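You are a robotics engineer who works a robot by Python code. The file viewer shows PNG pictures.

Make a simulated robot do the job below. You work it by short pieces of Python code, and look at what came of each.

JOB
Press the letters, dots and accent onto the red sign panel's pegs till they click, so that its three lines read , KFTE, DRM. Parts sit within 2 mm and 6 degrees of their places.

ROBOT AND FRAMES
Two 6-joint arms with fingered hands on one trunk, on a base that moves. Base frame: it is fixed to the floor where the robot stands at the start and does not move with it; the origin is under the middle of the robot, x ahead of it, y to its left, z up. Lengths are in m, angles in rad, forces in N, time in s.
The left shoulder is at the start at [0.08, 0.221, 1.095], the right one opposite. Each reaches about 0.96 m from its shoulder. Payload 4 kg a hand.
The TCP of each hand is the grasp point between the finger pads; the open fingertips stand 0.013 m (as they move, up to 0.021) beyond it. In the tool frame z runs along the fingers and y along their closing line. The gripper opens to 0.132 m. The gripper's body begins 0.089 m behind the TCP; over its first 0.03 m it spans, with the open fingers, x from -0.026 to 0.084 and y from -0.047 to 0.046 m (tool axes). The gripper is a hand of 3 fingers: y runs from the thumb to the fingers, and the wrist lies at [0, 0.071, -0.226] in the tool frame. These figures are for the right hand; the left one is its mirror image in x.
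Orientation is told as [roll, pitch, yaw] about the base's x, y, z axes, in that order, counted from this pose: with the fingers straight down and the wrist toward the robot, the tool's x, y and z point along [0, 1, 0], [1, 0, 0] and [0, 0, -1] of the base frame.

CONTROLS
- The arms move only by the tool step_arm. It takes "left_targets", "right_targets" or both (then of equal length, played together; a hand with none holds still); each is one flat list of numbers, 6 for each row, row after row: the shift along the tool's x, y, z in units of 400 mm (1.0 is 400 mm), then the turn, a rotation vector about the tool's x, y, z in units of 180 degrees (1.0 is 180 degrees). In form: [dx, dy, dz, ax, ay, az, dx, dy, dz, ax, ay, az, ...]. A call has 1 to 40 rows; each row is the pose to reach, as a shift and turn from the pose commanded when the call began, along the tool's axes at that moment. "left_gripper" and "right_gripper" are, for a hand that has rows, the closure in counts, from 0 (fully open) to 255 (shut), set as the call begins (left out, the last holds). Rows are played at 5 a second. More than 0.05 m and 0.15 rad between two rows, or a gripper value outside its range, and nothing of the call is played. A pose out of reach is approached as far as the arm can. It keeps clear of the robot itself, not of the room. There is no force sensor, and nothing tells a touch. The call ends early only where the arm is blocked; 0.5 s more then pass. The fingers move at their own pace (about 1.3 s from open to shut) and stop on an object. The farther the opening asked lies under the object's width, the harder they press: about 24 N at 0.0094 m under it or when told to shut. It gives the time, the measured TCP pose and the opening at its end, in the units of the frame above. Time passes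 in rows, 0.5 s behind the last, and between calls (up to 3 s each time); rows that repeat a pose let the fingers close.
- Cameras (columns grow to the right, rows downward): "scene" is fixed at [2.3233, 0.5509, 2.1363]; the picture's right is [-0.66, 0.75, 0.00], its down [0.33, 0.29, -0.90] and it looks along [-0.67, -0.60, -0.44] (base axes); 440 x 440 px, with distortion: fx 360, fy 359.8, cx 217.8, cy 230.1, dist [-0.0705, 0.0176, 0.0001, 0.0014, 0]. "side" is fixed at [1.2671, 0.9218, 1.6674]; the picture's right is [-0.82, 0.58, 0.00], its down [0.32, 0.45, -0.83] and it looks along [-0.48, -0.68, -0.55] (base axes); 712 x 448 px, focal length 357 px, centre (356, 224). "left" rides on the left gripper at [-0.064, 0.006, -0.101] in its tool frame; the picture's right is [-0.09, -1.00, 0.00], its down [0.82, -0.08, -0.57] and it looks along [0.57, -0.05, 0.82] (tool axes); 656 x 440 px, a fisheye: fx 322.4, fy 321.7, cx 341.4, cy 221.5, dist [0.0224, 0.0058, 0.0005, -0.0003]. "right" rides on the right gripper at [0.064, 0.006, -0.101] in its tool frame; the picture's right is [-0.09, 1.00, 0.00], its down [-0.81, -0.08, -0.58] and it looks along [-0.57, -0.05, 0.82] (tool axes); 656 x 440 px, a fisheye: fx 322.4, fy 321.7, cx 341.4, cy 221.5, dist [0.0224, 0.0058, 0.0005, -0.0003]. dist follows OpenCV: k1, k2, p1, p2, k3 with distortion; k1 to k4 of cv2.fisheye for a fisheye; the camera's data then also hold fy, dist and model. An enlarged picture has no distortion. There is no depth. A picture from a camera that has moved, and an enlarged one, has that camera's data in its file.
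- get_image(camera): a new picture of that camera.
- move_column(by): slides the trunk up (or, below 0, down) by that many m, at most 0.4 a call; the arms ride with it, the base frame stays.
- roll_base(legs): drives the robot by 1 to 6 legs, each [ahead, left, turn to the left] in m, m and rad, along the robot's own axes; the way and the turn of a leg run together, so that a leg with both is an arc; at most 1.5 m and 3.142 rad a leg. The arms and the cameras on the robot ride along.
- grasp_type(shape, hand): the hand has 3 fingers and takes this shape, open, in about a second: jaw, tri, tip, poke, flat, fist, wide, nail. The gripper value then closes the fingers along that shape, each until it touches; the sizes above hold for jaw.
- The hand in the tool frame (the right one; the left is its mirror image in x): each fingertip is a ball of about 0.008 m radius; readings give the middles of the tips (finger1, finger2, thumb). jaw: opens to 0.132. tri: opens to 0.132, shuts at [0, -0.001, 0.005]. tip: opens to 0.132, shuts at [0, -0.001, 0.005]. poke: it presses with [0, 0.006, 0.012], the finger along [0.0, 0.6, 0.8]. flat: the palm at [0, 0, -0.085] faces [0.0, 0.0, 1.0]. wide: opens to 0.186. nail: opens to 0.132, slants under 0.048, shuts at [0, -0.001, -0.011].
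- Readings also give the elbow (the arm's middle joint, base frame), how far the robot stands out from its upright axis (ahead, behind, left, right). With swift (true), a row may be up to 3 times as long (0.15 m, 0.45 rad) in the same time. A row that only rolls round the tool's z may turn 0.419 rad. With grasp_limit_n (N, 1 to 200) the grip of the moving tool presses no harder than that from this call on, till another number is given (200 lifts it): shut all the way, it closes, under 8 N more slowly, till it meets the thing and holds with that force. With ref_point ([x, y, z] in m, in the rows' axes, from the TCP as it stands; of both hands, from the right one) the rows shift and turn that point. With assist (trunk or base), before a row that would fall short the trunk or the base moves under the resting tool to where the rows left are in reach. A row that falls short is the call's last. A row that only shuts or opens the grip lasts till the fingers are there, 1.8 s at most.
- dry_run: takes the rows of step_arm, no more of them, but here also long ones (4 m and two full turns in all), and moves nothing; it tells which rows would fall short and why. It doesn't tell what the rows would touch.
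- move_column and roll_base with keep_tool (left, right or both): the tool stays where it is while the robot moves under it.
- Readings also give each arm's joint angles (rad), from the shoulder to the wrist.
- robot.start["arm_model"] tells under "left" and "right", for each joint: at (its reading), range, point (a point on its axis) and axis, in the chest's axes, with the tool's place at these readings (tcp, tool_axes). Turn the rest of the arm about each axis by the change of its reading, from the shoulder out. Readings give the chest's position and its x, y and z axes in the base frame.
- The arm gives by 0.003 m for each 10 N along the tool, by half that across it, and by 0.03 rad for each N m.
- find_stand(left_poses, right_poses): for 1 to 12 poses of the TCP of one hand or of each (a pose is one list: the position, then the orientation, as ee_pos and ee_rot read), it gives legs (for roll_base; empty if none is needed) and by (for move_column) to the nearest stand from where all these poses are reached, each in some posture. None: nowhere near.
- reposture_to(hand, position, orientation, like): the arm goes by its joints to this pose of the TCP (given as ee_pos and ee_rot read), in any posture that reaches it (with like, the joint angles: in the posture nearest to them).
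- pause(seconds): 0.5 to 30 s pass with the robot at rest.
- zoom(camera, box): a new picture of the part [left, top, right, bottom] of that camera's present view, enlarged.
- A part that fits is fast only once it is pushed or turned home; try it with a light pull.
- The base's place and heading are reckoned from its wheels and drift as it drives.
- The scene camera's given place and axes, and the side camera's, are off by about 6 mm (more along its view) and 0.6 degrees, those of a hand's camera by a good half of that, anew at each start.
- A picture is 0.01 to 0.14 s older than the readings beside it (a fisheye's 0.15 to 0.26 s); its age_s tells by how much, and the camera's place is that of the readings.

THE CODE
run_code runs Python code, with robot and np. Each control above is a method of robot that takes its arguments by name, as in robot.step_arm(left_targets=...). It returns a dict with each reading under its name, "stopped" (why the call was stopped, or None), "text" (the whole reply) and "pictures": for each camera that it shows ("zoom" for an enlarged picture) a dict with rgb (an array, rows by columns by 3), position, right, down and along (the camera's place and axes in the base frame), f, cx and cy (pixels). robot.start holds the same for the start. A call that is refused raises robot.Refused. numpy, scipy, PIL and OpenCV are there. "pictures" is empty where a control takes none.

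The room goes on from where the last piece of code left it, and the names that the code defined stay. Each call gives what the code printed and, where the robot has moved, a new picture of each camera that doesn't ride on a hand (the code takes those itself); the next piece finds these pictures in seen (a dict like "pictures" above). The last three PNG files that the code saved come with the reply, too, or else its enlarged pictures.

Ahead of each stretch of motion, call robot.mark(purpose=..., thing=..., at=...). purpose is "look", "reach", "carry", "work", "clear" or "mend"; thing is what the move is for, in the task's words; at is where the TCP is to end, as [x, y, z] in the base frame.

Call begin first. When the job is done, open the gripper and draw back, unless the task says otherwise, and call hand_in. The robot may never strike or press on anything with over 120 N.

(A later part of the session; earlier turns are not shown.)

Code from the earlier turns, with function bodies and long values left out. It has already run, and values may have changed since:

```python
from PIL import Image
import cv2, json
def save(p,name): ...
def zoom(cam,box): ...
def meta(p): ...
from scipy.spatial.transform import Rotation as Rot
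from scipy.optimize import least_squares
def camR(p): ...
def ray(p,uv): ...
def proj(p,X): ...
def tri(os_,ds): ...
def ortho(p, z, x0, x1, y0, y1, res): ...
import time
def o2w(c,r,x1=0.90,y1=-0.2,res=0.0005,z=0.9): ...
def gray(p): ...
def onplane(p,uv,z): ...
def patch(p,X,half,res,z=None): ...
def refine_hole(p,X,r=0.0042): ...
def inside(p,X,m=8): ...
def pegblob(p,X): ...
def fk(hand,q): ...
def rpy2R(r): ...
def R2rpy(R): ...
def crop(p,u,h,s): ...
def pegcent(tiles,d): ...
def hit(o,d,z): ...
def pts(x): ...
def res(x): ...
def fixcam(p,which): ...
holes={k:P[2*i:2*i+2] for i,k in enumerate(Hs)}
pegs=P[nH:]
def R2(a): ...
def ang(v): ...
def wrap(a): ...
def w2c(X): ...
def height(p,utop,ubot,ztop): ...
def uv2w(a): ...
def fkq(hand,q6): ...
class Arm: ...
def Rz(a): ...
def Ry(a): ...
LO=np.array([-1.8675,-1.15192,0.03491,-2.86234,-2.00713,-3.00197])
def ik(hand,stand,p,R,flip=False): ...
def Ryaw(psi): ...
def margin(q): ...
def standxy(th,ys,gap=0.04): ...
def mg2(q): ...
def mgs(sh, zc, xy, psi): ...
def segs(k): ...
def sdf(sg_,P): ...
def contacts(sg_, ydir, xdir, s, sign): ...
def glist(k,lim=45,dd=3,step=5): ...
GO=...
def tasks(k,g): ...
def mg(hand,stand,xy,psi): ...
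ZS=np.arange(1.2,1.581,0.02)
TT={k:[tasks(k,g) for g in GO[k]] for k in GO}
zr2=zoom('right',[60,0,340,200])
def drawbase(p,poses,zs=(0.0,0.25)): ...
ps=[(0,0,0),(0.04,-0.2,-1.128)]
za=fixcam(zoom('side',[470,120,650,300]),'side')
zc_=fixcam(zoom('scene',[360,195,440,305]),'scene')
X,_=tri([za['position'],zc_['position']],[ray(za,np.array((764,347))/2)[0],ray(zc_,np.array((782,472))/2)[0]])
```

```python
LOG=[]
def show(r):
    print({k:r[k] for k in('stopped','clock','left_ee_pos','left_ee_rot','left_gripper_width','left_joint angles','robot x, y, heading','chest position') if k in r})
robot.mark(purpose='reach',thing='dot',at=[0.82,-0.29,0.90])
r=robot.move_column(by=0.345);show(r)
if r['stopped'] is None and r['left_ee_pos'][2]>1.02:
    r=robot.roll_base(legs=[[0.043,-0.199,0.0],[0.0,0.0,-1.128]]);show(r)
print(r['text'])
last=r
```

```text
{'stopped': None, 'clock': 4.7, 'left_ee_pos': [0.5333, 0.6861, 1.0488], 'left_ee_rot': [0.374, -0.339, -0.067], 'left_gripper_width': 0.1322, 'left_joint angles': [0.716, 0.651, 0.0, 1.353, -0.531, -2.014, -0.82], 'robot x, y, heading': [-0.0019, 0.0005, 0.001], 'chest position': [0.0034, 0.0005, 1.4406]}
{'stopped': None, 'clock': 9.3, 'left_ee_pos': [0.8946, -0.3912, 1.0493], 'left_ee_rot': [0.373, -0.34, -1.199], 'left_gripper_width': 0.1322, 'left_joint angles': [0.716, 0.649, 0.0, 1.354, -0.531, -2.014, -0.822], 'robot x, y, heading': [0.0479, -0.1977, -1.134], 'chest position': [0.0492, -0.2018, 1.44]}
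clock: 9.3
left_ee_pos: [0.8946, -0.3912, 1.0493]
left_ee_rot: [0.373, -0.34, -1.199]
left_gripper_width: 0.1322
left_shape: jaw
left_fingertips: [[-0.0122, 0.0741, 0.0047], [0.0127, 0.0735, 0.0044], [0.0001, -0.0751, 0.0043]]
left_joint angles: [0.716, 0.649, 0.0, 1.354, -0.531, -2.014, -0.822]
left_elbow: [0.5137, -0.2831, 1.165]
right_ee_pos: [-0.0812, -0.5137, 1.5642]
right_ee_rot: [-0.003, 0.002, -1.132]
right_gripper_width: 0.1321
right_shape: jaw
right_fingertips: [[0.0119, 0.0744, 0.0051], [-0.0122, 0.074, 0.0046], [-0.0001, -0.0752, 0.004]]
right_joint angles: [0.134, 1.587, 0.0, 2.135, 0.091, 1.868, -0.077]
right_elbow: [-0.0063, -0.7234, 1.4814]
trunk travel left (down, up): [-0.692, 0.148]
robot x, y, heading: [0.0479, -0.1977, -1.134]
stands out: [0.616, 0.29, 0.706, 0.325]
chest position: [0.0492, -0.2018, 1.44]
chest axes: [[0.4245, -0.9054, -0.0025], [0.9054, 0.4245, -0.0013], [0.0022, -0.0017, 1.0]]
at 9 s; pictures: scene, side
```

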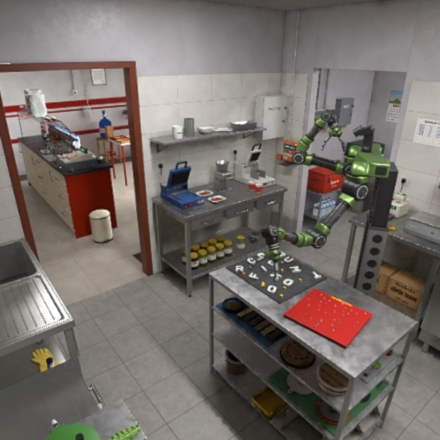

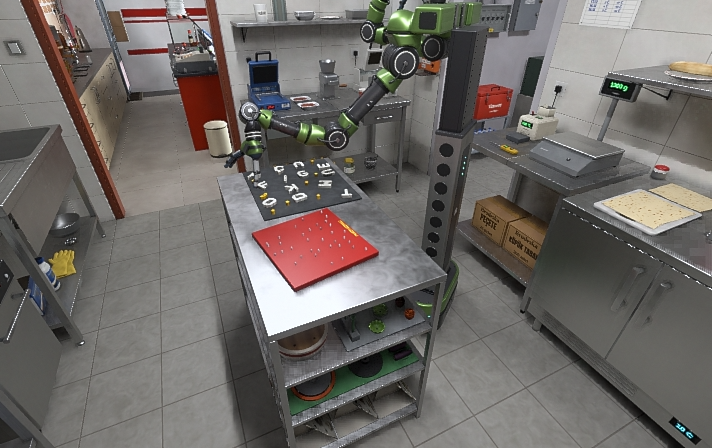

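```python
from scipy.ndimage import gaussian_filter1d, maximum_filter1d
def meas(r=None):
    r=r or last
    return np.array(r['left_ee_pos']),rpy2R(r['left_ee_rot'])
def stand(r=None):
    r=r or last;c=r['chest position'];return (c[0],c[1],r['robot x, y, heading'][2],c[2])
def shoulder():
    s=stand();return np.array(s[:2])+R2(s[2])@np.array([0.0768,0.221])
def split(R):
    # R = Tilt * Ryaw(psi), tilt about a level axis
    z=R[:,2];ax=np.cross([0,0,-1.],z);n=np.linalg.norm(ax)
    tv=ax/n*np.arctan2(n,-z[2]) if n>1e-9 else np.zeros(3)
    y=Rot.from_rotvec(-tv).apply(R[:,1]);return ang(y),tv
def qok(q,m=0.05):
    return q is not None and q[4]>LO[4]+m and q[2]>0.36
def plan(p0,R0_,p1,R1,up0=0.0,up1=0.0,N=160,lean_m=0.07):
    """dense path: rises up0 from the start, comes down up1 to the end; turns about the vertical, leaning only as far as the wrist needs"""
    sh=shoulder();st_=stand();s=np.linspace(0,1,N)
    a0,a1=ang(p0[:2]-sh),ang(p1[:2]-sh)
    y0,t0=split(R0_);y1,t1=split(R1)
    r0,r1=wrap(y0-a0),wrap(y1-a1)
    h=3*s**2-2*s**3 if (up0>0 and up1>0) else (s**2 if up0>0 else (1-(1-s)**2 if up1>0 else s))
    b=lambda u,v,w,x:(1-s)**3*u+3*(1-s)**2*s*v+3*(1-s)*s**2*w+s**3*x
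    zt0=p0[2]+up0 if up0>0 else (2*p0[2]+p1[2])/3;zt1=p1[2]+up1 if up1>0 else (p0[2]+2*p1[2])/3
    z=b(p0[2],zt0,zt1,p1[2])
    xy=p0[:2]+h[:,None]*(p1[:2]-p0[:2])
    az=np.unwrap([ang(v-sh) for v in xy])
    psi=az+r0+h*(r1-r0)
    P=np.c_[xy,z];base=[Rot.from_rotvec((1-hh)*t0+hh*t1).as_matrix()@Ryaw(y) for hh,y in zip(h,psi)]
    axs=np.c_[np.sin(az),-np.cos(az),0*az]   # leans the wrist toward the shoulder
    need=np.zeros(N)
    m0=min(lean_m,ik('left',st_,p0,R0_)[4]-LO[4]-0.002) if ik('left',st_,p0,R0_) is not None else -0.02
    m1=min(lean_m,ik('left',st_,p1,R1)[4]-LO[4]-0.002) if ik('left',st_,p1,R1) is not None else -0.02
    for i in range(N):
        m=min(lean_m,m0+h[i]*0.6,m1+(1-h[i])*0.6)
        for t in np.arange(0,1.2,0.01):
            if qok(ik('left',st_,P[i],Rot.from_rotvec(axs[i]*t).as_matrix()@base[i]),m):break
        need[i]=t
    tl=need.copy();tl[0]=tl[-1]=0
    for it in range(400):
        tl[1:-1]=np.maximum(need[1:-1],(tl[:-2]+tl[1:-1]*2+tl[2:])/4)
    Rs=[Rot.from_rotvec(axs[i]*tl[i]).as_matrix()@base[i] for i in range(N)]
    return P,Rs
def line(p0,R0_,p1,R1,N=20):
    s=np.linspace(0,1,N);rv=Rot.from_matrix(R1@R0_.T).as_rotvec()
    return p0+s[:,None]*(p1-p0),[Rot.from_rotvec(rv*t).as_matrix()@R0_ for t in s]
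def join(*paths):
    return np.vstack([paths[0][0]]+[p[0][1:] for p in paths[1:]]),list(paths[0][1])+[R for p in paths[1:] for R in p[1][1:]]
def resample(path,dp=0.044,dr=0.135,ease=(2,3),dq=0.2):
    P,Rs=path;Rr=Rot.from_matrix(np.array(Rs));st_=stand()
    Q=[ik('left',st_,p,R) for p,R in zip(P,Rs)]
    dQ=np.array([0 if (a is None or b is None) else np.abs(a-b).max() for a,b in zip(Q[:-1],Q[1:])])
    dp=np.broadcast_to(dp,len(P)-1)
    c=np.maximum.reduce([np.linalg.norm(np.diff(P,axis=0),axis=1)/dp,(Rr[1:]*Rr[:-1].inv()).magnitude()/dr,dQ/dq])+1e-9
    c=np.r_[0,np.cumsum(c)];n=1
    while True:
        k=np.arange(n)+0.5;v=np.minimum(1,np.minimum((k+0.3)/max(ease[0],1e-6),(n-k+0.1)/max(ease[1],1e-6)))
        if v.sum()>=c[-1]:break
        n+=1
    t=np.cumsum(v)/v.sum()*c[-1];t[-1]=c[-1];t=np.minimum(t,c[-1])
    from scipy.spatial.transform import Slerp
    return np.array([np.interp(t,c,P[:,i]) for i in range(3)]).T,Slerp(c,Rr)(t).as_matrix()
def rows(P,Rs,ref):
    p0,Ra=ref
    return [float(v) for p,R in zip(P,Rs) for v in np.r_[Ra.T@(p-p0)/0.4,Rot.from_matrix(Ra.T@R).as_rotvec()/np.pi]]
def report(P,Rs,every=1):
    st_=stand()
    for i,(p,R) in enumerate(zip(P,Rs)):
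        if i%every==0 or i==len(P)-1:
            y,t=split(R);print(i,p,'yaw %.0f lean %.0f'%(np.degrees(y),np.degrees(np.linalg.norm(t))),ik('left',st_,p,R))
cmd=meas()
print(shoulder(),ik('left',stand(),*cmd))
pth=plan(*cmd,np.array([0.82,-0.29,1.0]),Ryaw(np.radians(120)))
P_,Rs_=resample(pth);report(P_,Rs_)
d=robot.dry_run(left_targets=rows(P_,Rs_,cmd));print(d['text'])
```

```text
[ 0.2819 -0.1779] [ 0.7122  0.653   1.3347 -0.528  -2.0044 -0.8097]
0 [ 0.8938 -0.3901  1.0488] yaw -63 lean 31 [ 0.7153  0.6278  1.3726 -0.5084 -1.9955 -0.7661]
1 [ 0.8917 -0.3873  1.0474] yaw -58 lean 35 [ 0.7247  0.5792  1.4423 -0.4557 -1.9804 -0.6614]
2 [ 0.8893 -0.384   1.0458] yaw -52 lean 40 [ 0.7371  0.5279  1.5109 -0.3913 -1.9565 -0.5452]
3 [ 0.8866 -0.3804  1.044 ] yaw -45 lean 43 [ 0.7527  0.4853  1.5643 -0.3179 -1.9362 -0.4286]
4 [ 0.8837 -0.3765  1.0421] yaw -38 lean 46 [ 0.7718  0.4562  1.5998 -0.2357 -1.9293 -0.3138]
5 [ 0.8807 -0.3724  1.0401] yaw -31 lean 47 [ 0.7931  0.4357  1.6245 -0.1485 -1.9298 -0.2014]
6 [ 0.8777 -0.3683  1.0381] yaw -23 lean 48 [ 0.8156  0.4174  1.6452 -0.059  -1.9279 -0.0906]
7 [ 0.8746 -0.3641  1.0361] yaw -16 lean 48 [ 0.8387  0.4034  1.66    0.0316 -1.9276  0.0193]
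8 [ 0.8716 -0.36    1.0341] yaw -8 lean 47 [ 0.862   0.3938  1.6691  0.1217 -1.9288  0.1293]
9 [ 0.8686 -0.3559  1.0321] yaw -1 lean 47 [ 0.885   0.386   1.675   0.2102 -1.9279  0.2402]
10 [ 0.8656 -0.3518  1.0301] yaw 6 lean 45 [ 0.907   0.3832  1.6751  0.2953 -1.9293  0.353 ]
11 [ 0.8627 -0.3479  1.0282] yaw 14 lean 43 [ 0.9277  0.3831  1.6715  0.3762 -1.9297  0.4682]
12 [ 0.8598 -0.344   1.0263] yaw 21 lean 41 [ 0.9467  0.3861  1.6642  0.4515 -1.9291  0.5862]
13 [ 0.857  -0.3402  1.0244] yaw 28 lean 38 [ 0.9634  0.3942  1.6511  0.5197 -1.9302  0.7072]
14 [ 0.8543 -0.3365  1.0227] yaw 34 lean 35 [ 0.9778  0.406   1.6336  0.5801 -1.9308  0.8308]
15 [ 0.8518 -0.3331  1.021 ] yaw 41 lean 31 [ 0.9893  0.425   1.6072  0.6312 -1.9355  0.9563]
16 [ 0.8493 -0.3297  1.0193] yaw 47 lean 27 [ 0.9995  0.4425  1.5812  0.6748 -1.9327  1.0822]
17 [ 0.8468 -0.3264  1.0177] yaw 53 lean 23 [ 1.0077  0.4619  1.5519  0.7094 -1.9274  1.2075]
18 [ 0.8443 -0.323   1.0161] yaw 59 lean 18 [ 1.0147  0.4796  1.5238  0.7353 -1.916   1.3317]
19 [ 0.8418 -0.3196  1.0144] yaw 66 lean 14 [ 1.0211  0.4921  1.502   0.752  -1.8959  1.4542]
20 [ 0.8392 -0.316   1.0127] yaw 72 lean 11 [ 1.0268  0.4973  1.4905  0.759  -1.8666  1.5747]
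21 [ 0.8364 -0.3122  1.0108] yaw 79 lean 8 [ 1.0319  0.4942  1.4917  0.7555 -1.8285  1.6923]
22 [ 0.8335 -0.3083  1.0089] yaw 86 lean 6 [ 1.0361  0.4831  1.5053  0.7414 -1.7835  1.807 ]
23 [ 0.8306 -0.3044  1.007 ] yaw 94 lean 4 [ 1.0388  0.4666  1.5276  0.7168 -1.7344  1.9192]
24 [ 0.8277 -0.3004  1.0051] yaw 101 lean 3 [ 1.0399  0.4474  1.5543  0.6823 -1.6843  2.0302]
25 [ 0.8247 -0.2964  1.0031] yaw 108 lean 2 [ 1.0389  0.4278  1.5818  0.6382 -1.6357  2.1416]
26 [ 0.8222 -0.2929  1.0014] yaw 115 lean 1 [ 1.0365  0.4115  1.6047  0.5925 -1.5965  2.2392]
27 [ 0.8206 -0.2908  1.0004] yaw 119 lean 0 [ 1.0342  0.402   1.618   0.561  -1.574   2.2999]
28 [ 0.82 -0.29  1.  ] yaw 120 lean 0 [ 1.0331  0.3986  1.6227  0.5486 -1.566   2.3228]
left hand would fall short: row 28 (row 28: joint 5 at its end (1 is at the shoulder); short by 0.003 m and 5.323 rad; another posture of the arm reaches the last pose; with assist the robot looks for a place from which the rows are in reach)
left fingertips at the last pose, as now bent (base frame): [[0.791, -0.219, 0.997], [0.771, -0.231, 0.997], [0.855, -0.354, 0.998]]
at 9 s; pictures: scene, side
```

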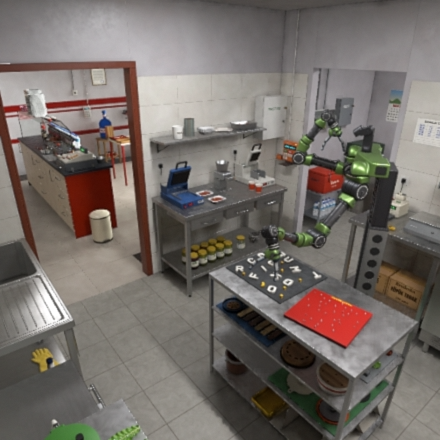

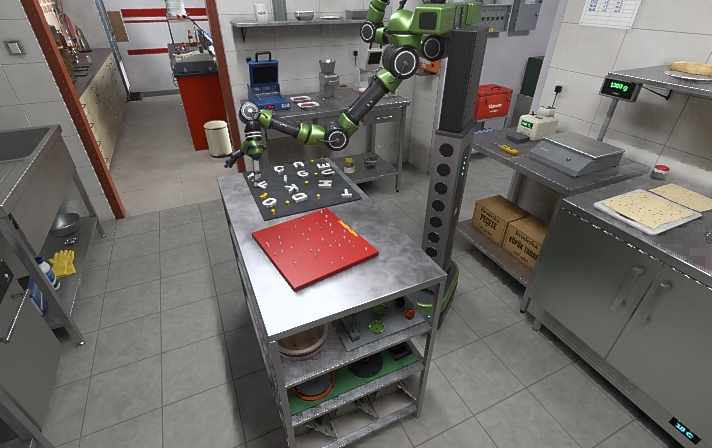

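```python
def rows(P,Rs,ref):
    p0,Ra=ref;out=[];prev=np.zeros(3)
    for p,R in zip(P,Rs):
        rv=Rot.from_matrix(Ra.T@R).as_rotvec();n=np.linalg.norm(rv)
        if n>1e-6:
            alt=rv*(1-2*np.pi/n)
            if np.linalg.norm(alt-prev)<np.linalg.norm(rv-prev): rv=alt
        prev=rv;out+=[float(v) for v in np.r_[Ra.T@(p-p0)/0.4,rv/np.pi]]
    return out
def cnt(w): return int(round(np.clip(255*(1-w/0.132),0,255)))
def play(P,Rs,grip=None,limit=None,check=True,quiet=False):
    global cmd,last
    rw=rows(P,Rs,cmd)
    if check:
        d=robot.dry_run(left_targets=rw)
        if 'would fall short' in d['text']: print(d['text']);raise RuntimeError('dry run')
    kw={}
    if grip is not None: kw['left_gripper']=grip
    if limit is not None: kw['grasp_limit_n']=limit
    r=robot.step_arm(left_targets=rw,**kw);last=r;cmd=(np.array(P[-1]),np.array(Rs[-1]))
    p,R=meas();LOG.append((cmd,p,R,r['left_joint angles'],r['chest position']))
    if not quiet: print('rows',len(P),'stopped',r['stopped'],'t',r['clock'],'pos',p,'err mm',((p-cmd[0])*1000).round(1),'rot err',np.degrees(Rot.from_matrix(R@cmd[1].T).as_rotvec()).round(2),'w',r['left_gripper_width'],'chest',r['chest position'][2])
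    return r
def snap(cam='left'): return robot.get_image(camera=cam)['pictures'][cam]
def fish_proj(p,X):
    c=(np.atleast_2d(X)-p['position'])@camR(p);r=np.hypot(c[:,0],c[:,1]);t=np.arctan2(r,c[:,2]);k=p['dist']
    td=t*(1+k[0]*t**2+k[1]*t**4+k[2]*t**6+k[3]*t**8)
    return np.c_[c[:,0]/r*td*p['f']+p['cx'],c[:,1]/r*td*p['fy']+p['cy']]
def tips(r=None):
    r=r or last;p,R=meas(r);return p+np.array(r['left_fingertips'])@R.T
def zoom_at(full,X,half):
    u=fish_proj(full,X)[0];l=np.clip(u[0]-half,0,656-2*half);t=np.clip(u[1]-half,0,440-2*half)
    return zoom('left',[l,t,l+2*half,t+2*half])
VIEWS=[]
f0=snap();T=tips();v0=dict(r=last,full=f0,tipz=[zoom_at(f0,t,50) for t in(T[:2].mean(0),T[2])]);VIEWS.append(v0)
pth=plan(*cmd,np.array([0.82,-0.29,1.0]),Ryaw(np.radians(120)))
print('left out',len(pth[0]))
ncut=int(160*0.66)
P_,Rs_=resample((pth[0][:ncut],pth[1][:ncut]))
robot.mark(purpose='reach',thing='dot',at=[0.82,-0.29,0.90])
r=play(P_,Rs_,grip=cnt(0.030));print(r['text'])
f1=snap();Image.fromarray(f1['rgb']).resize((1312,880),Image.LANCZOS).save('a.png')
Image.fromarray(np.hstack([z['rgb'] for z in v0['tipz']])).save('b.png')
```

```text
left out 160
rows 20 stopped None t 14.6 pos [ 0.8442 -0.3244  1.0195] err mm [-1.6  0.6  2.4] rot err [-0.05 -0.02  0.1 ] w 0.0294 chest 1.44
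clock: 14.6
left_ee_pos: [0.8442, -0.3244, 1.0195]
left_ee_rot: [-0.349, -0.107, 0.992]
left_gripper_width: 0.0294
left_shape: jaw
left_fingertips: [[-0.0112, 0.0234, 0.0054], [0.0117, 0.0222, 0.0045], [-0.0001, -0.024, 0.004]]
left_joint angles: [1.016, 0.466, 0.0, 1.56, 0.728, -1.937, 1.265]
left_elbow: [0.483, -0.2018, 1.1219]
right_ee_pos: [-0.0813, -0.5158, 1.5642]
right_ee_rot: [-0.003, 0.002, -1.132]
right_gripper_width: 0.1321
right_shape: jaw
right_fingertips: [[0.0119, 0.0744, 0.0051], [-0.0122, 0.074, 0.0046], [-0.0001, -0.0752, 0.004]]
right_joint angles: [0.134, 1.585, 0.0, 2.135, 0.091, 1.869, -0.075]
right_elbow: [-0.0061, -0.725, 1.4815]
left joints allow a turn about the tool's z of: [0.0, -1.745]
trunk travel left (down, up): [-0.692, 0.148]
robot x, y, heading: [0.0479, -0.1977, -1.134]
stands out: [0.53, 0.29, 0.734, 0.326]
chest position: [0.0488, -0.2019, 1.44]
chest axes: [[0.4248, -0.9053, -0.0024], [0.9053, 0.4248, -0.001], [0.0019, -0.0018, 1.0]]
at 15 s; pictures: scene, side, a.png, b.png
```

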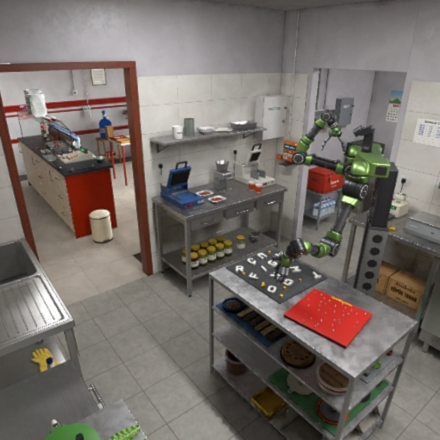

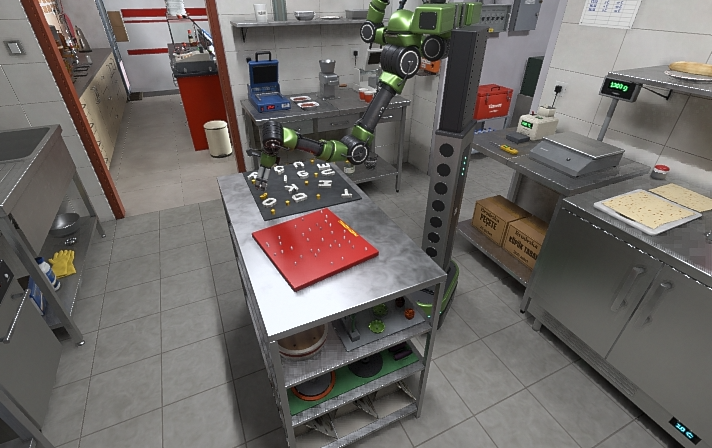

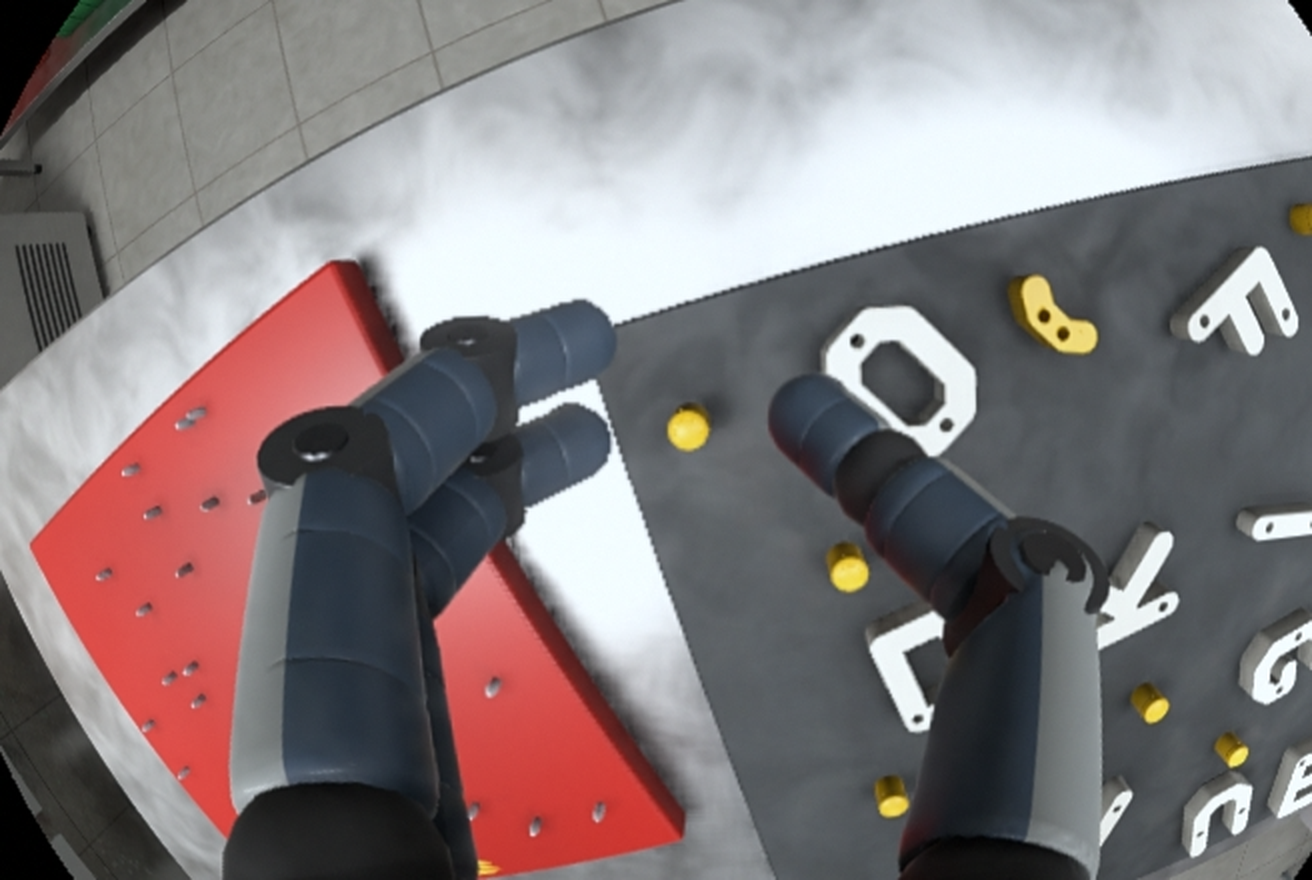

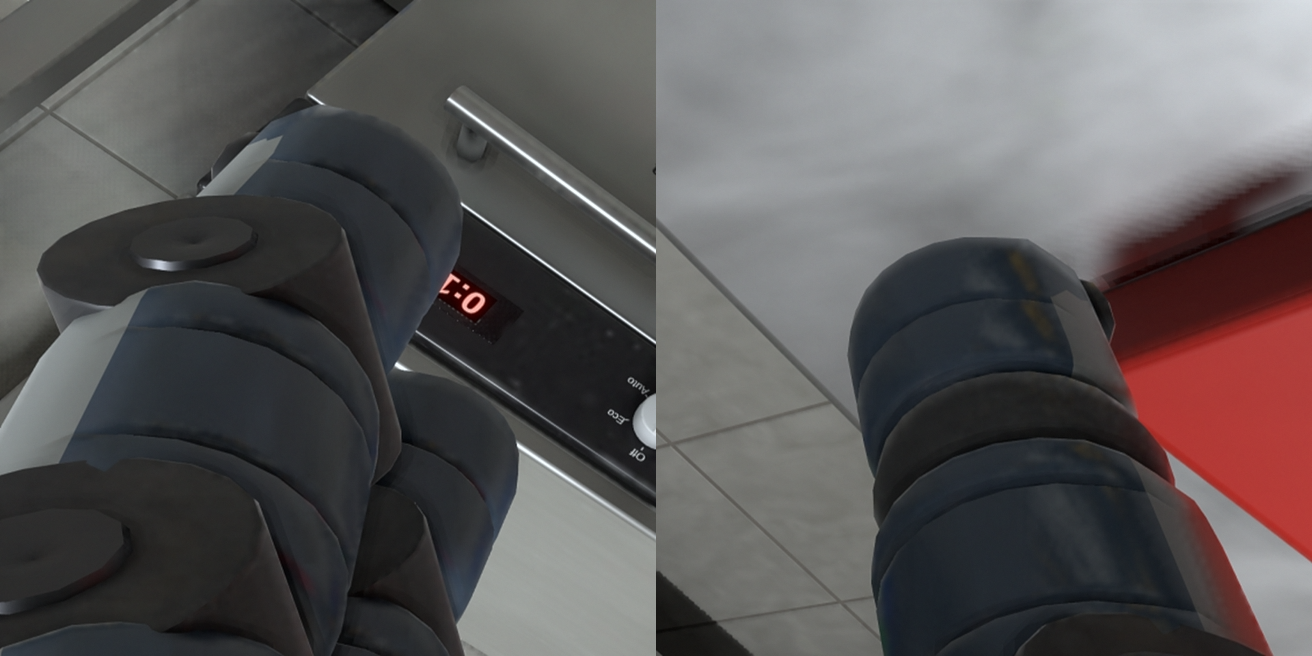

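```python
T=tips()
v1=dict(r=last,full=f1,tipz=[zoom_at(f1,T[:2].mean(0)*0.7+T[2]*0.3,75),zoom_at(f1,T[2],50)])
def zfix(cam,X,half):
    p=robot.start['pictures'][cam];u=proj(p,X)[0]
    if cam=='side': return fixcam(zoom(cam,[u[0]-half*1.589,u[1]-half,u[0]+half*1.589,u[1]+half]),cam)
    return fixcam(zoom(cam,[u[0]-half,u[1]-half,u[0]+half,u[1]+half]),cam)
v1['side']=zfix('side',T.mean(0)+[0,0,0.02],37);v1['scene']=zfix('scene',T.mean(0)+[0,0,0.02],36)
def mark(p,X,rad=0.008,s=1,col=(0,255,0),im=None):
    if im is None: im=cv2.resize(p['rgb'],None,fx=s,fy=s,interpolation=cv2.INTER_CUBIC)
    for x in np.atleast_2d(X):
        d=x-p['position'];L=np.linalg.norm(d);d/=L;a=np.cross(d,[0.3,0.2,1]);a/=np.linalg.norm(a);b=np.cross(d,a)
        t=np.linspace(0,2*np.pi,40);u=proj(p,x+rad*(np.outer(np.cos(t),a)+np.outer(np.sin(t),b)))
        cv2.polylines(im,[(((u+0.5)*s-0.5)*16).astype(np.int32)],True,col,1,cv2.LINE_AA,4)
    return im
Image.fromarray(mark(v1['side'],T,s=4)[450:1350,900:2000]).save('a.png')
Image.fromarray(mark(v1['scene'],T,s=4)[450:1350,400:1400]).save('b.png')
zw=zoom('left',[100,100,560,440]);v1['wide']=zw
Image.fromarray(np.hstack([mark(v1['tipz'][0],T),mark(zw,T)])).save('c.png')
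VIEWS.append(v1)
```

```text
at 15 s; pictures: a.png, b.png, c.png
```

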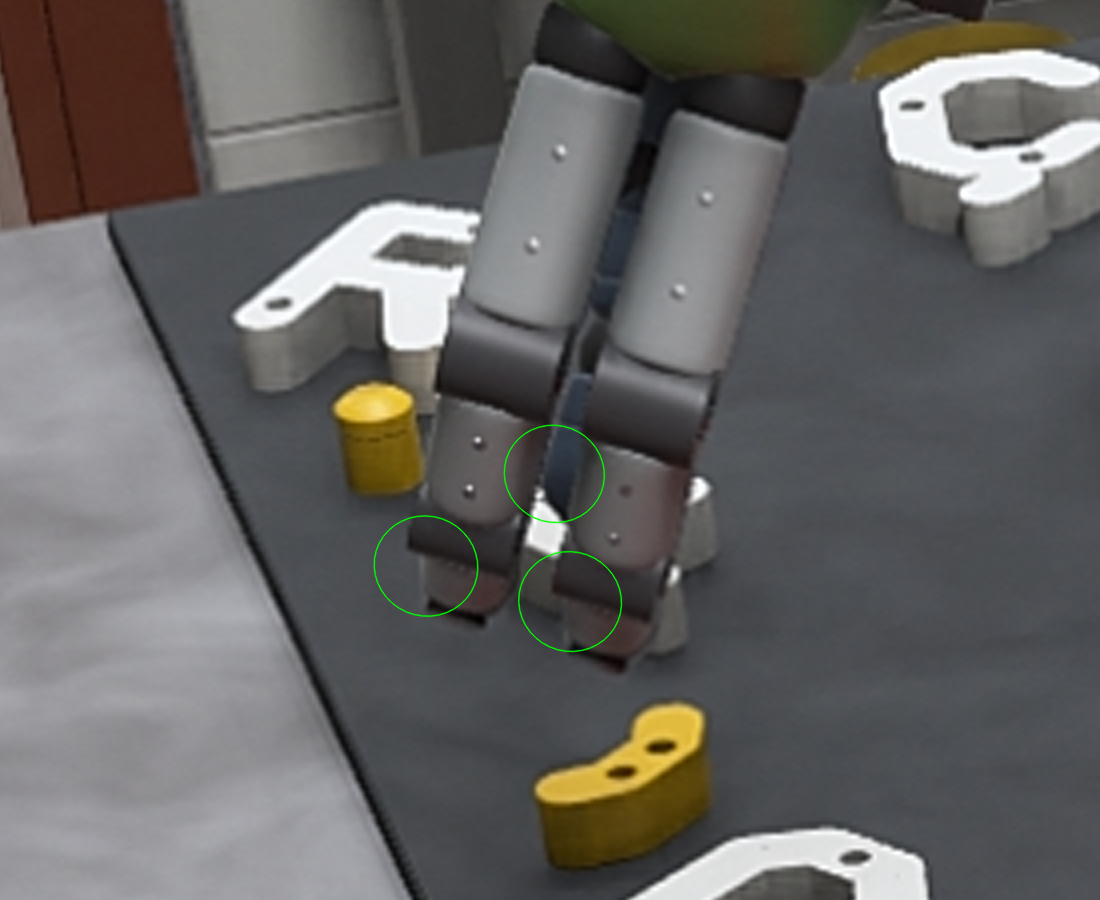

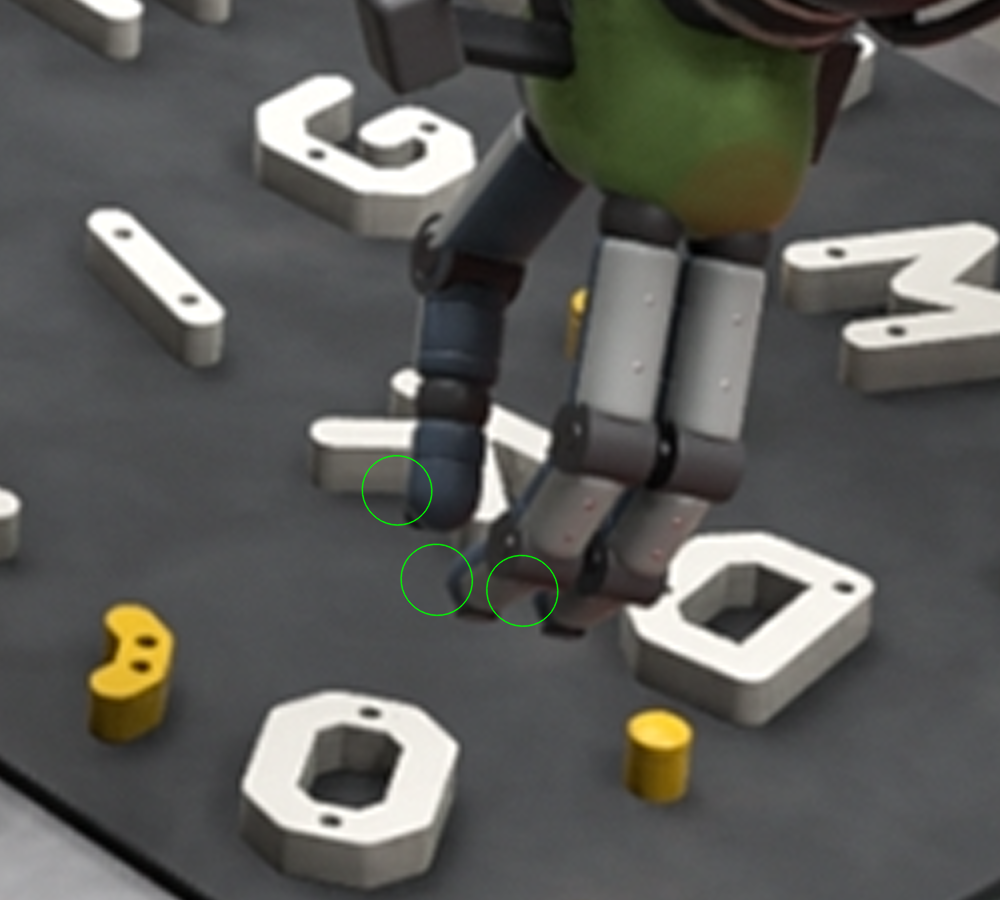

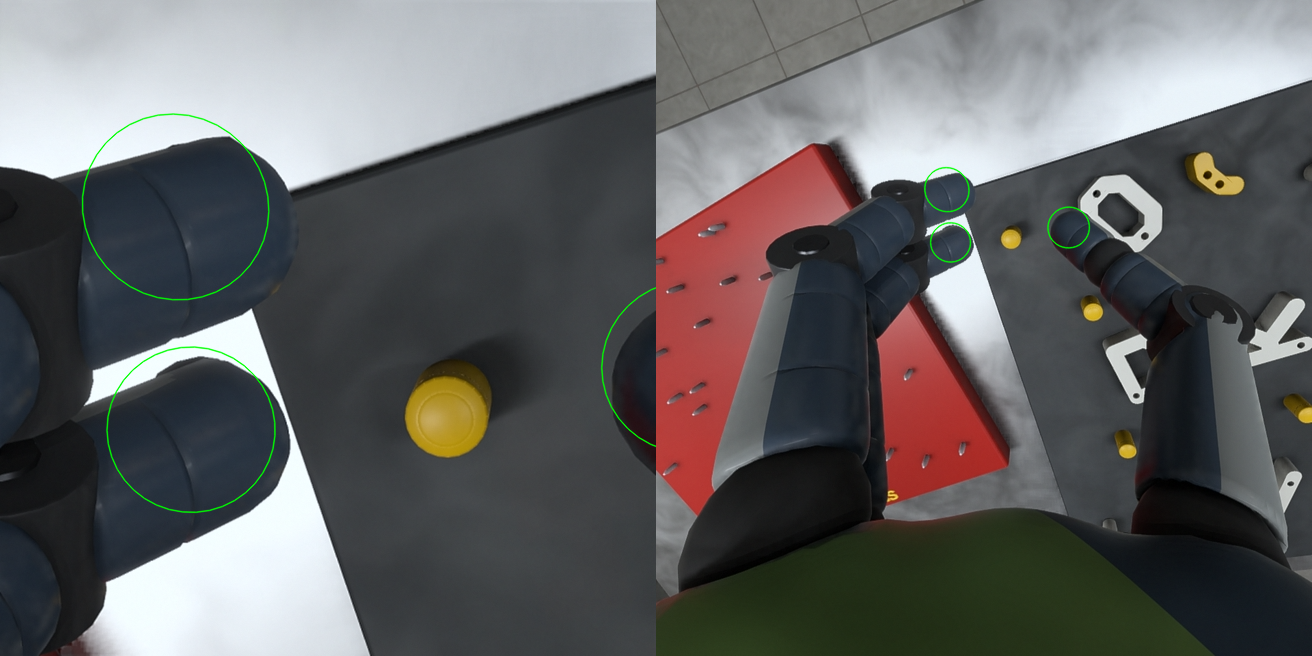

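```python
def zbox(u,half):
    l=np.clip(u[0]-half,0,656-2*half);t=np.clip(u[1]-half,0,440-2*half)
    return zoom('left',[l,t,l+2*half,t+2*half])
v1['z']=[zbox(u,55) for u in[(450,190),(560,160),(610,160),(600,285),(480,360),(605,390),(270,380),(85,250),(85,340)]]
Image.fromarray(np.vstack([np.hstack([v1['z'][i]['rgb'] for i in(0,1)]),np.hstack([v1['z'][i]['rgb'] for i in(6,7)])])).save('a.png')
Image.fromarray(np.hstack([mark(v1['tipz'][1],T),mark(v0['tipz'][0],tips(v0['r']))])).save('b.png')
for z in v1['z']:print(z['f'],z['cx'],z['cy'],z['along'],z['rgb'].shape)
```

```text
1647.9 -277.0 509.3 [-0.189   0.1832 -0.9648] (656, 656, 3)
1070.2 -591.1 605.6 [-0.189   0.1832 -0.9648] (656, 656, 3)
851.7 -619.3 574.3 [-0.189   0.1832 -0.9648] (656, 656, 3)
853.7 -616.9 73.8 [-0.189   0.1832 -0.9648] (656, 656, 3)
1286.9 -348.0 -348.6 [-0.189   0.1832 -0.9648] (656, 656, 3)
376.7 -151.9 -151.9 [-0.189   0.1832 -0.9648] (656, 656, 3)
1353.3 690.3 -450.6 [-0.189   0.1832 -0.9648] (656, 656, 3)
926.9 1317.7 205.5 [-0.189   0.1832 -0.9648] (656, 656, 3)
750.6 1198.1 -92.4 [-0.189   0.1832 -0.9648] (656, 656, 3)
at 15 s; pictures: a.png, b.png
```

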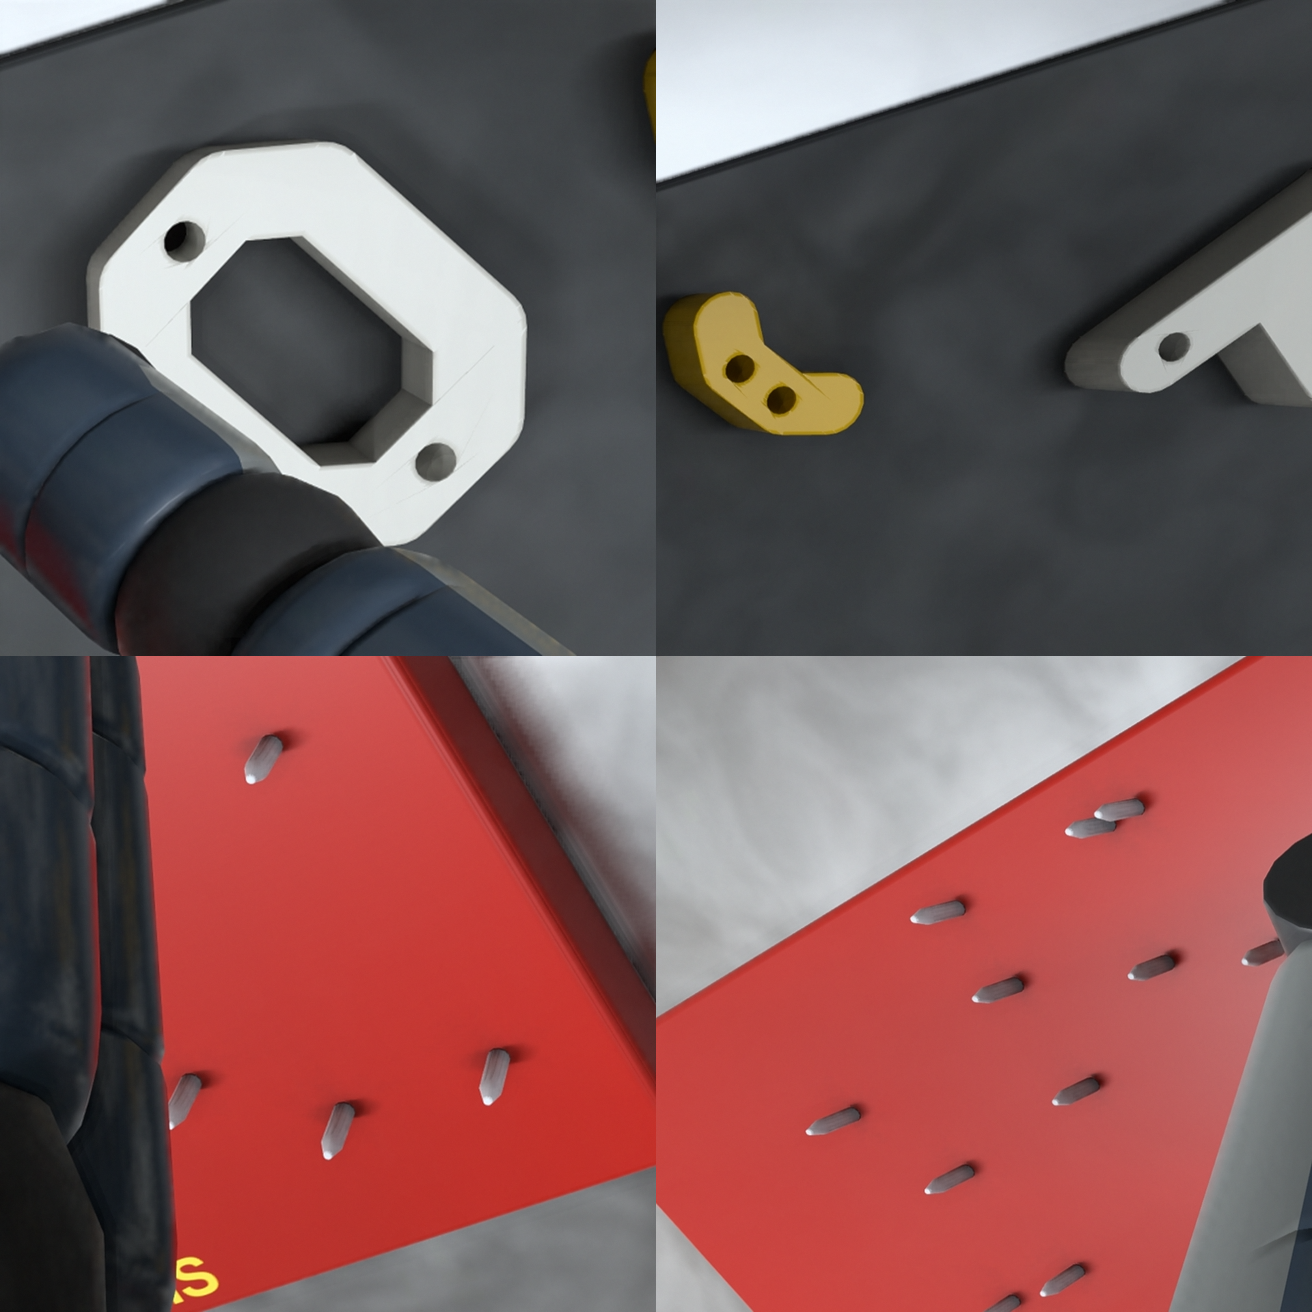

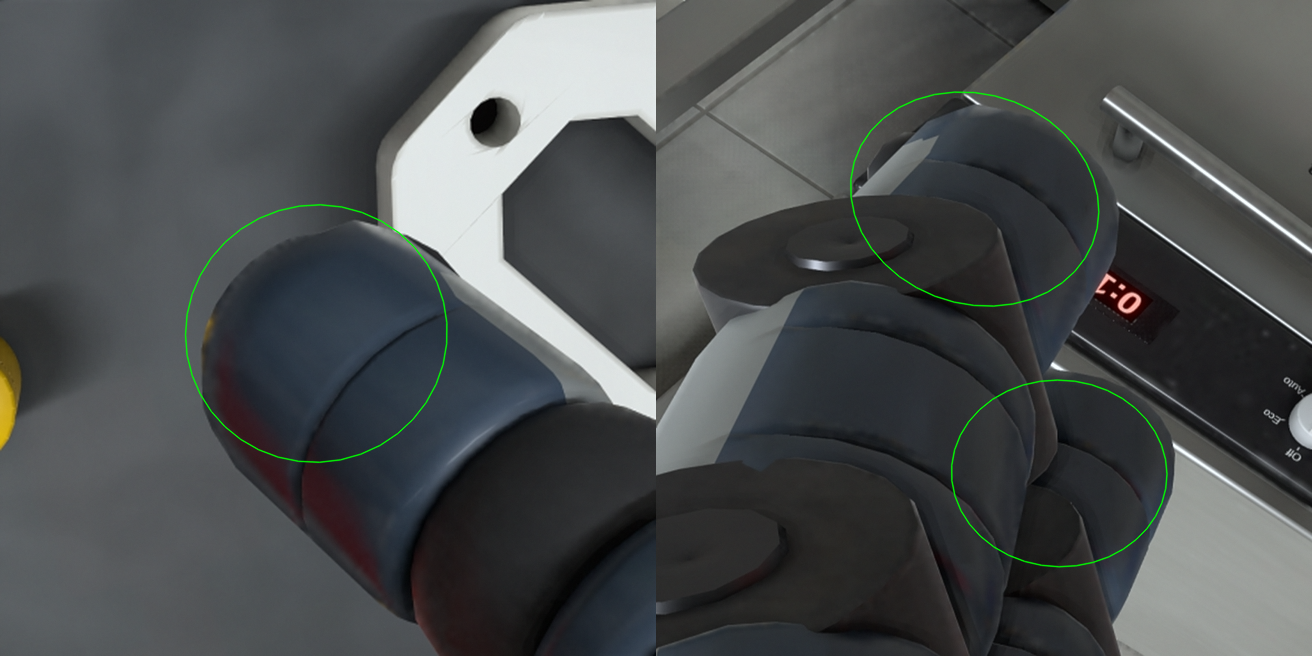

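```python
from scipy.ndimage import map_coordinates
def withpose(p,pose):
    q=dict(p);q['position']=pose[0];q['right'],q['down'],q['along']=pose[1].T;return q
def givenpose(p):
    U,_,Vt=np.linalg.svd(camR(p));return (np.array(p['position']),U@Vt)
def pnp(pose,X,D,w=None,prior=None):
    # D: unit rays in the camera frame
    w=np.ones(len(X)) if w is None else np.asarray(w)
    def f(x):
        c=(X-pose[0]-x[:3])@(Rot.from_rotvec(x[3:]).as_matrix()@pose[1]);L=np.linalg.norm(c,axis=1)[:,None]
        e=((c/L-D)*L*w[:,None]).ravel()/0.00015
        return e if prior is None else np.r_[e,x[:3]/prior[0],x[3:]/prior[1]]
    s=least_squares(f,np.zeros(6),loss='soft_l1',x_scale=[1e-3]*3+[1e-2]*3)
    e=np.linalg.norm(s.fun[:3*len(X)].reshape(-1,3),axis=1)*0.15
    return (pose[0]+s.x[:3],Rot.from_rotvec(s.x[3:]).as_matrix()@pose[1]),e
def cray(p,uv):
    uv=np.atleast_2d(np.array(uv,float));d=np.c_[(uv[:,0]-p['cx'])/p['f'],(uv[:,1]-p['cy'])/p.get('fy',p['f']),np.ones(len(uv))]
    return d/np.linalg.norm(d,axis=1)[:,None]
def fish_cray(p,uv):
    uv=np.atleast_2d(np.array(uv,float));m=np.c_[(uv[:,0]-p['cx'])/p['f'],(uv[:,1]-p['cy'])/p['fy']];td=np.linalg.norm(m,axis=1);t=td.copy();k=p['dist']
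    for _ in range(10): t=td/(1+k[0]*t**2+k[1]*t**4+k[2]*t**6+k[3]*t**8)
    return np.c_[m/td[:,None]*np.sin(t)[:,None],np.cos(t)]
def samp(img,uv): return map_coordinates(img,[uv[...,1],uv[...,0]],order=1,mode='nearest')
RH=0.0027
def find_hole(p,X,Rn=np.eye(3),search=0.0015,dbg=False):
    """rim of a hole near X on the plane with axes Rn; returns centre, radius, rms"""
    g=p['rgb'][...,:2].astype(float).mean(2);t=np.linspace(0,2*np.pi,48,endpoint=False);dirs=np.outer(np.cos(t),Rn[:,0])+np.outer(np.sin(t),Rn[:,1])
    ring=lambda c,r: samp(g,proj(p,c+r*dirs))
    best=None
    for a in np.arange(-search,search+1e-9,0.0003):
        for b in np.arange(-search,search+1e-9,0.0003):
            c=X+a*Rn[:,0]+b*Rn[:,1];s=np.clip(ring(c,RH+0.0006)-ring(c,RH-0.0006),-30,40).mean()
            if best is None or s>best[0]:best=(s,c)
    c=best[1];rr=RH+np.linspace(-0.0009,0.0009,37)
    for it in range(2):
        I=samp(g,proj(p,(c+rr[None,:,None]*dirs[:,None,:]).reshape(-1,3))).reshape(48,-1)
        G=gaussian_filter1d(I,1.5,axis=1,order=1);G=np.clip(G,0,None)**2;mx=G.max(1)
        i=G.argmax(1);W=G*(np.abs(np.arange(37)[None]-i[:,None])<=5);re=(W*rr).sum(1)/(W.sum(1)+1e-12);ok=mx>0.3
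        if ok.sum()<30: return None
        A=np.c_[np.cos(t),np.sin(t),np.ones(48)][ok];s=least_squares(lambda x:(A@x-re[ok]*1000),[0,0,2.7],loss='cauchy',f_scale=0.06)
        c=c+(s.x[0]*Rn[:,0]+s.x[1]*Rn[:,1])/1000
    q=np.percentile(np.abs(s.fun),75)
    if q>0.15 or abs(s.x[2]-RH*1000)>0.35 or best[0]<15: return None
    return c,s.x[2],q
PEG=dict(r=0.0024,hc=0.0085,H=0.012,rt=0.0007)
_t=np.linspace(0,2*np.pi,32,endpoint=False);_c=np.c_[np.cos(_t),np.sin(_t),0*_t]
def peg_hull(p,B,g=None):
    g=g or PEG
    u=proj(p,np.vstack([B+g['r']*_c,B+g['r']*_c+[0,0,g['hc']],B+g['rt']*_c+[0,0,g['H']]])).astype(np.float32)
    return cv2.convexHull(u)[:,0].astype(float)
def hull_dist(h,P):
    a=h;d=np.roll(h,-1,0)-h;L=(d*d).sum(1)+1e-12;t=np.clip(((P[:,None]-a)*d).sum(-1)/L,0,1)
    v=P[:,None]-a-t[...,None]*d;n=np.linalg.norm(v,axis=-1).min(1)
    cr=d[None,:,0]*(P[:,None,1]-a[None,:,1])-d[None,:,1]*(P[:,None,0]-a[None,:,0])
    ins=(cr>=0).all(1)|(cr<=0).all(1)
    return np.where(ins,-n,n)
def redness(p):
    if '_red' not in p:
        f=p['rgb'].astype(float);p['_red']=(f[...,0]-(f[...,1]+f[...,2])/2)/(f[...,0]+8)
    return p['_red']
def peg_edges(p,h,reach):
    d=np.roll(h,-1,0)-h;L=np.linalg.norm(d,axis=1);c=np.r_[0,np.cumsum(L)];s=np.linspace(0,c[-1],70,endpoint=False);i=np.searchsorted(c,s,side='right')-1
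    P=h[i]+d[i]*((s-c[i])/L[i])[:,None];n=np.c_[d[i,1],-d[i,0]]/L[i][:,None];n*=np.sign(((P-h.mean(0))*n).sum(1))[:,None]
    k=np.linspace(-reach,reach,41);I=samp(redness(p),P[:,None]+k[None,:,None]*n[:,None])
    G=np.clip(gaussian_filter1d(I,max(0.6,0.7/(k[1]-k[0])),axis=1,order=1),0,None)**2;j=G.argmax(1);W=G*(np.abs(k[None]-k[j][:,None])<=1.8)
    e=(W*k).sum(1)/(W.sum(1)+1e-12);ok=(I[:,-5:].mean(1)>0.3)&(I[:,-5:].mean(1)-I.min(1)>0.13)&(j>1)&(j<39)
    return (P+e[:,None]*n)[ok]
def find_peg(p,B,search=0.002):
    h=peg_hull(p,B);H_,W_=p['rgb'].shape[:2]
    if ((B-p['position'])@p['along'])<0.02 or h.min()<4 or h[:,0].max()>W_-5 or h[:,1].max()>H_-5: return None
    c=(B-p['position'])@camR(p);sc=p['f']/c[2]/1000 # px per mm
    m=np.zeros((H_,W_),np.uint8);cv2.fillConvexPoly(m,h.round().astype(np.int32),1);ys,xs=np.nonzero(m)
    o=cv2.dilate(m,np.ones((int(2*sc)|1,)*2,np.uint8))-m;yo,xo=np.nonzero(o);red=redness(p);best=None
    st_=max(1,int(sc*0.4));n=int(search*1000*sc/st_)
    sub=max(1,len(ys)//300);ys,xs=ys[::sub],xs[::sub];sub=max(1,len(yo)//300);yo,xo=yo[::sub],xo[::sub]
    for a in range(-n,n+1):
        for b in range(-n,n+1):
            v=red[np.clip(yo+b*st_,0,H_-1),np.clip(xo+a*st_,0,W_-1)].mean()-red[np.clip(ys+b*st_,0,H_-1),np.clip(xs+a*st_,0,W_-1)].mean()
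            if best is None or v>best[0]:best=(v,np.array([a,b])*st_*1.0)
    sh=best[1]
    if best[0]<0.12: return None
    for reach in(1.2,0.8):
        E=peg_edges(p,h+sh,max(3,reach*sc))
        if len(E)<42: return None
        s=least_squares(lambda x:hull_dist(h,E-x)/sc,sh,loss='cauchy',f_scale=0.12);sh=s.x
    q=np.percentile(np.abs(s.fun),75)
    if q>0.35: return None
    return proj(p,B+[0,0,0.006])[0]+sh,q,E,len(E)
# map (fixed-camera frame for now)
HK=[(k,j) for k in holes for j in(0,1)]
MAP=dict(holes={k:holes[k].copy() for k in holes},pegs=pegs-[0,0,0.0058])
X=np.array([holes['O'][0],holes['O'][1],holes['br'][0],holes['br'][1],holes['F'][0],holes['F'][1],holes['D'][0],holes['K'][1],holes['I'][0],pegs[6],pegs[0],pegs[1],pegs[33],pegs[34],pegs[30],pegs[29],pegs[31]])
print(fish_proj(f1,X).round()*2)
```

```text
[[ 828.  354.]
 [ 920.  438.]
 [1020.  326.]
 [1040.  344.]
 [1186.  330.]
 [1270.  320.]
 [ 896.  730.]
 [1144.  616.]
 [1252.  536.]
 [ 474.  698.]
 [ 580.  820.]
 [ 520.  834.]
 [ 180.  428.]
 [ 170.  438.]
 [ 118.  484.]
 [ 140.  526.]
 [ 194.  518.]]
at 15 s; pictures: none, as the robot has not moved
```

```python
U=np.array([(857,340),(946,425),(1044,316),(1063,333),(1203,319),(1287,314),(918,719),(1163,605),(1268,523),(492,686),(599,812),(535,826),(196,414),(184,424),(130,470),(152,513),(209,503)])/2-0.25
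pose,e=pnp(givenpose(f1),X,fish_cray(f1,U));print(e.round(2),pose[0]-f1['position'],np.degrees(Rot.from_matrix(pose[1]@givenpose(f1)[1].T).as_rotvec()))
def observe(zs,pose,hk=None,pk=None,search=0.0015):
    ob=[]
    for p0 in zs:
        p=withpose(p0,pose)
        for (k,j) in (HK if hk is None else hk):
            Xh=MAP['holes'][k][j]
            if (Xh-pose[0])@p['along']>0.03 and inside(p,Xh,0.0045*p['f']/((Xh-pose[0])@p['along'])):
                h=find_hole(p,Xh,search=search)
                if h: ob.append((('h',k,j),cray(p,proj(p,h[0]))[0],h[2],h[1]))
        for i in (range(35) if pk is None else pk):
            f=find_peg(p,MAP['pegs'][i],search)
            if f: ob.append((('p',i),cray(p,f[0])[0],f[1],f[2],p0))
    return ob
def mapX(key): return MAP['holes'][key[1]][key[2]] if key[0]=='h' else MAP['pegs'][key[1]]+[0,0,0.006]
t0=time.time()
ob=observe(v1['z']+v1['tipz'],pose);print(time.time()-t0)
pose,e=pnp(pose,np.array([mapX(o[0]) for o in ob]),np.array([o[1] for o in ob]))
for o,ee in zip(ob,e):print(o[0],round(o[2],2),round(o[3],2) if o[0][0]=='h' else len(o[3]),round(ee,2),end=' | ')
print('\n',pose[0]-f1['position'],np.degrees(Rot.from_matrix(pose[1]@givenpose(f1)[1].T).as_rotvec()))
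v1['ob']=ob;v1['pose']=pose
# peg shape
po=[o for o in ob if o[0][0]=='p' and o[0][1] not in(33,34)]
def fshape(x):
    g=dict(r=x[0]/1000,hc=x[1]/1000,H=x[2]/1000,rt=x[3]/1000);out=[]
    for n,o in enumerate(po):
        p=withpose(o[4],pose);B=MAP['pegs'][o[0][1]]+np.r_[x[4+2*n:6+2*n]/1000,0];sc=p['f']/((B-pose[0])@p['along'])/1000
        out.append(hull_dist(peg_hull(p,B,g),o[3])/sc)
    return np.concatenate(out)
s=least_squares(fshape,np.r_[2.4,8.5,12,0.7,np.zeros(2*len(po))],loss='soft_l1',f_scale=0.1,diff_step=None,x_scale=1,jac=lambda x:np.array([(fshape(x+0.02*d)-fshape(x-0.02*d))/0.04 for d in np.eye(len(x))]).T,max_nfev=8);print(s.x[:4],np.abs(s.fun).mean())
```

```text
[0.07 0.12 0.51 0.15 0.86 0.84 0.61 0.51 1.91 0.78 0.05 0.25 0.65 0.27 0.14 0.05 0.53] [-0.0005  0.0105  0.0013] [ 0.3216 -0.0553  0.2627]
1.8985307216644287
('h', 'O', 0) 0.02 2.78 0.19 | ('h', 'O', 1) 0.02 2.78 0.08 | ('h', 'br', 0) 0.02 2.78 0.29 | ('h', 'br', 1) 0.03 2.78 0.17 | ('h', 'F', 0) 0.03 2.78 0.07 | ('h', 'F', 0) 0.02 2.77 0.08 | ('h', 'F', 1) 0.02 2.77 0.15 | ('h', 'K', 1) 0.04 2.75 0.08 | ('h', 'I', 0) 0.04 2.76 0.09 | ('h', 'I', 1) 0.04 2.76 0.09 | ('h', 'G', 0) 0.03 2.76 0.1 | ('h', 'G', 1) 0.04 2.74 0.12 | ('h', 'D', 0) 0.03 2.76 0.41 | ('h', 'G', 0) 0.14 2.64 0.06 | ('h', 'G', 1) 0.11 2.63 0.08 | ('h', 'U1', 1) 0.12 2.63 0.18 | ('h', 'M', 1) 0.11 2.63 0.2 | ('h', 'U2', 0) 0.14 2.63 0.15 | ('h', 'E', 0) 0.13 2.67 0.12 | ('p', 0) 0.08 70 0.19 | ('p', 1) 0.16 70 0.17 | ('p', 2) 0.1 57 0.26 | ('p', 6) 0.25 70 0.18 | ('p', 27) 0.32 65 0.21 | ('p', 30) 0.3 70 0.13 | ('p', 33) 0.23 55 0.69 | ('p', 34) 0.22 53 0.32 | ('h', 'O', 0) 0.02 2.79 0.22 | 
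 [-0.0002  0.0108  0.0011] [ 0.2838 -0.1239  0.2604]
[ 2.3841  7.9133 11.1515  0.7431] 0.07960855911483045
at 15 s; pictures: none, as the robot has not moved
```

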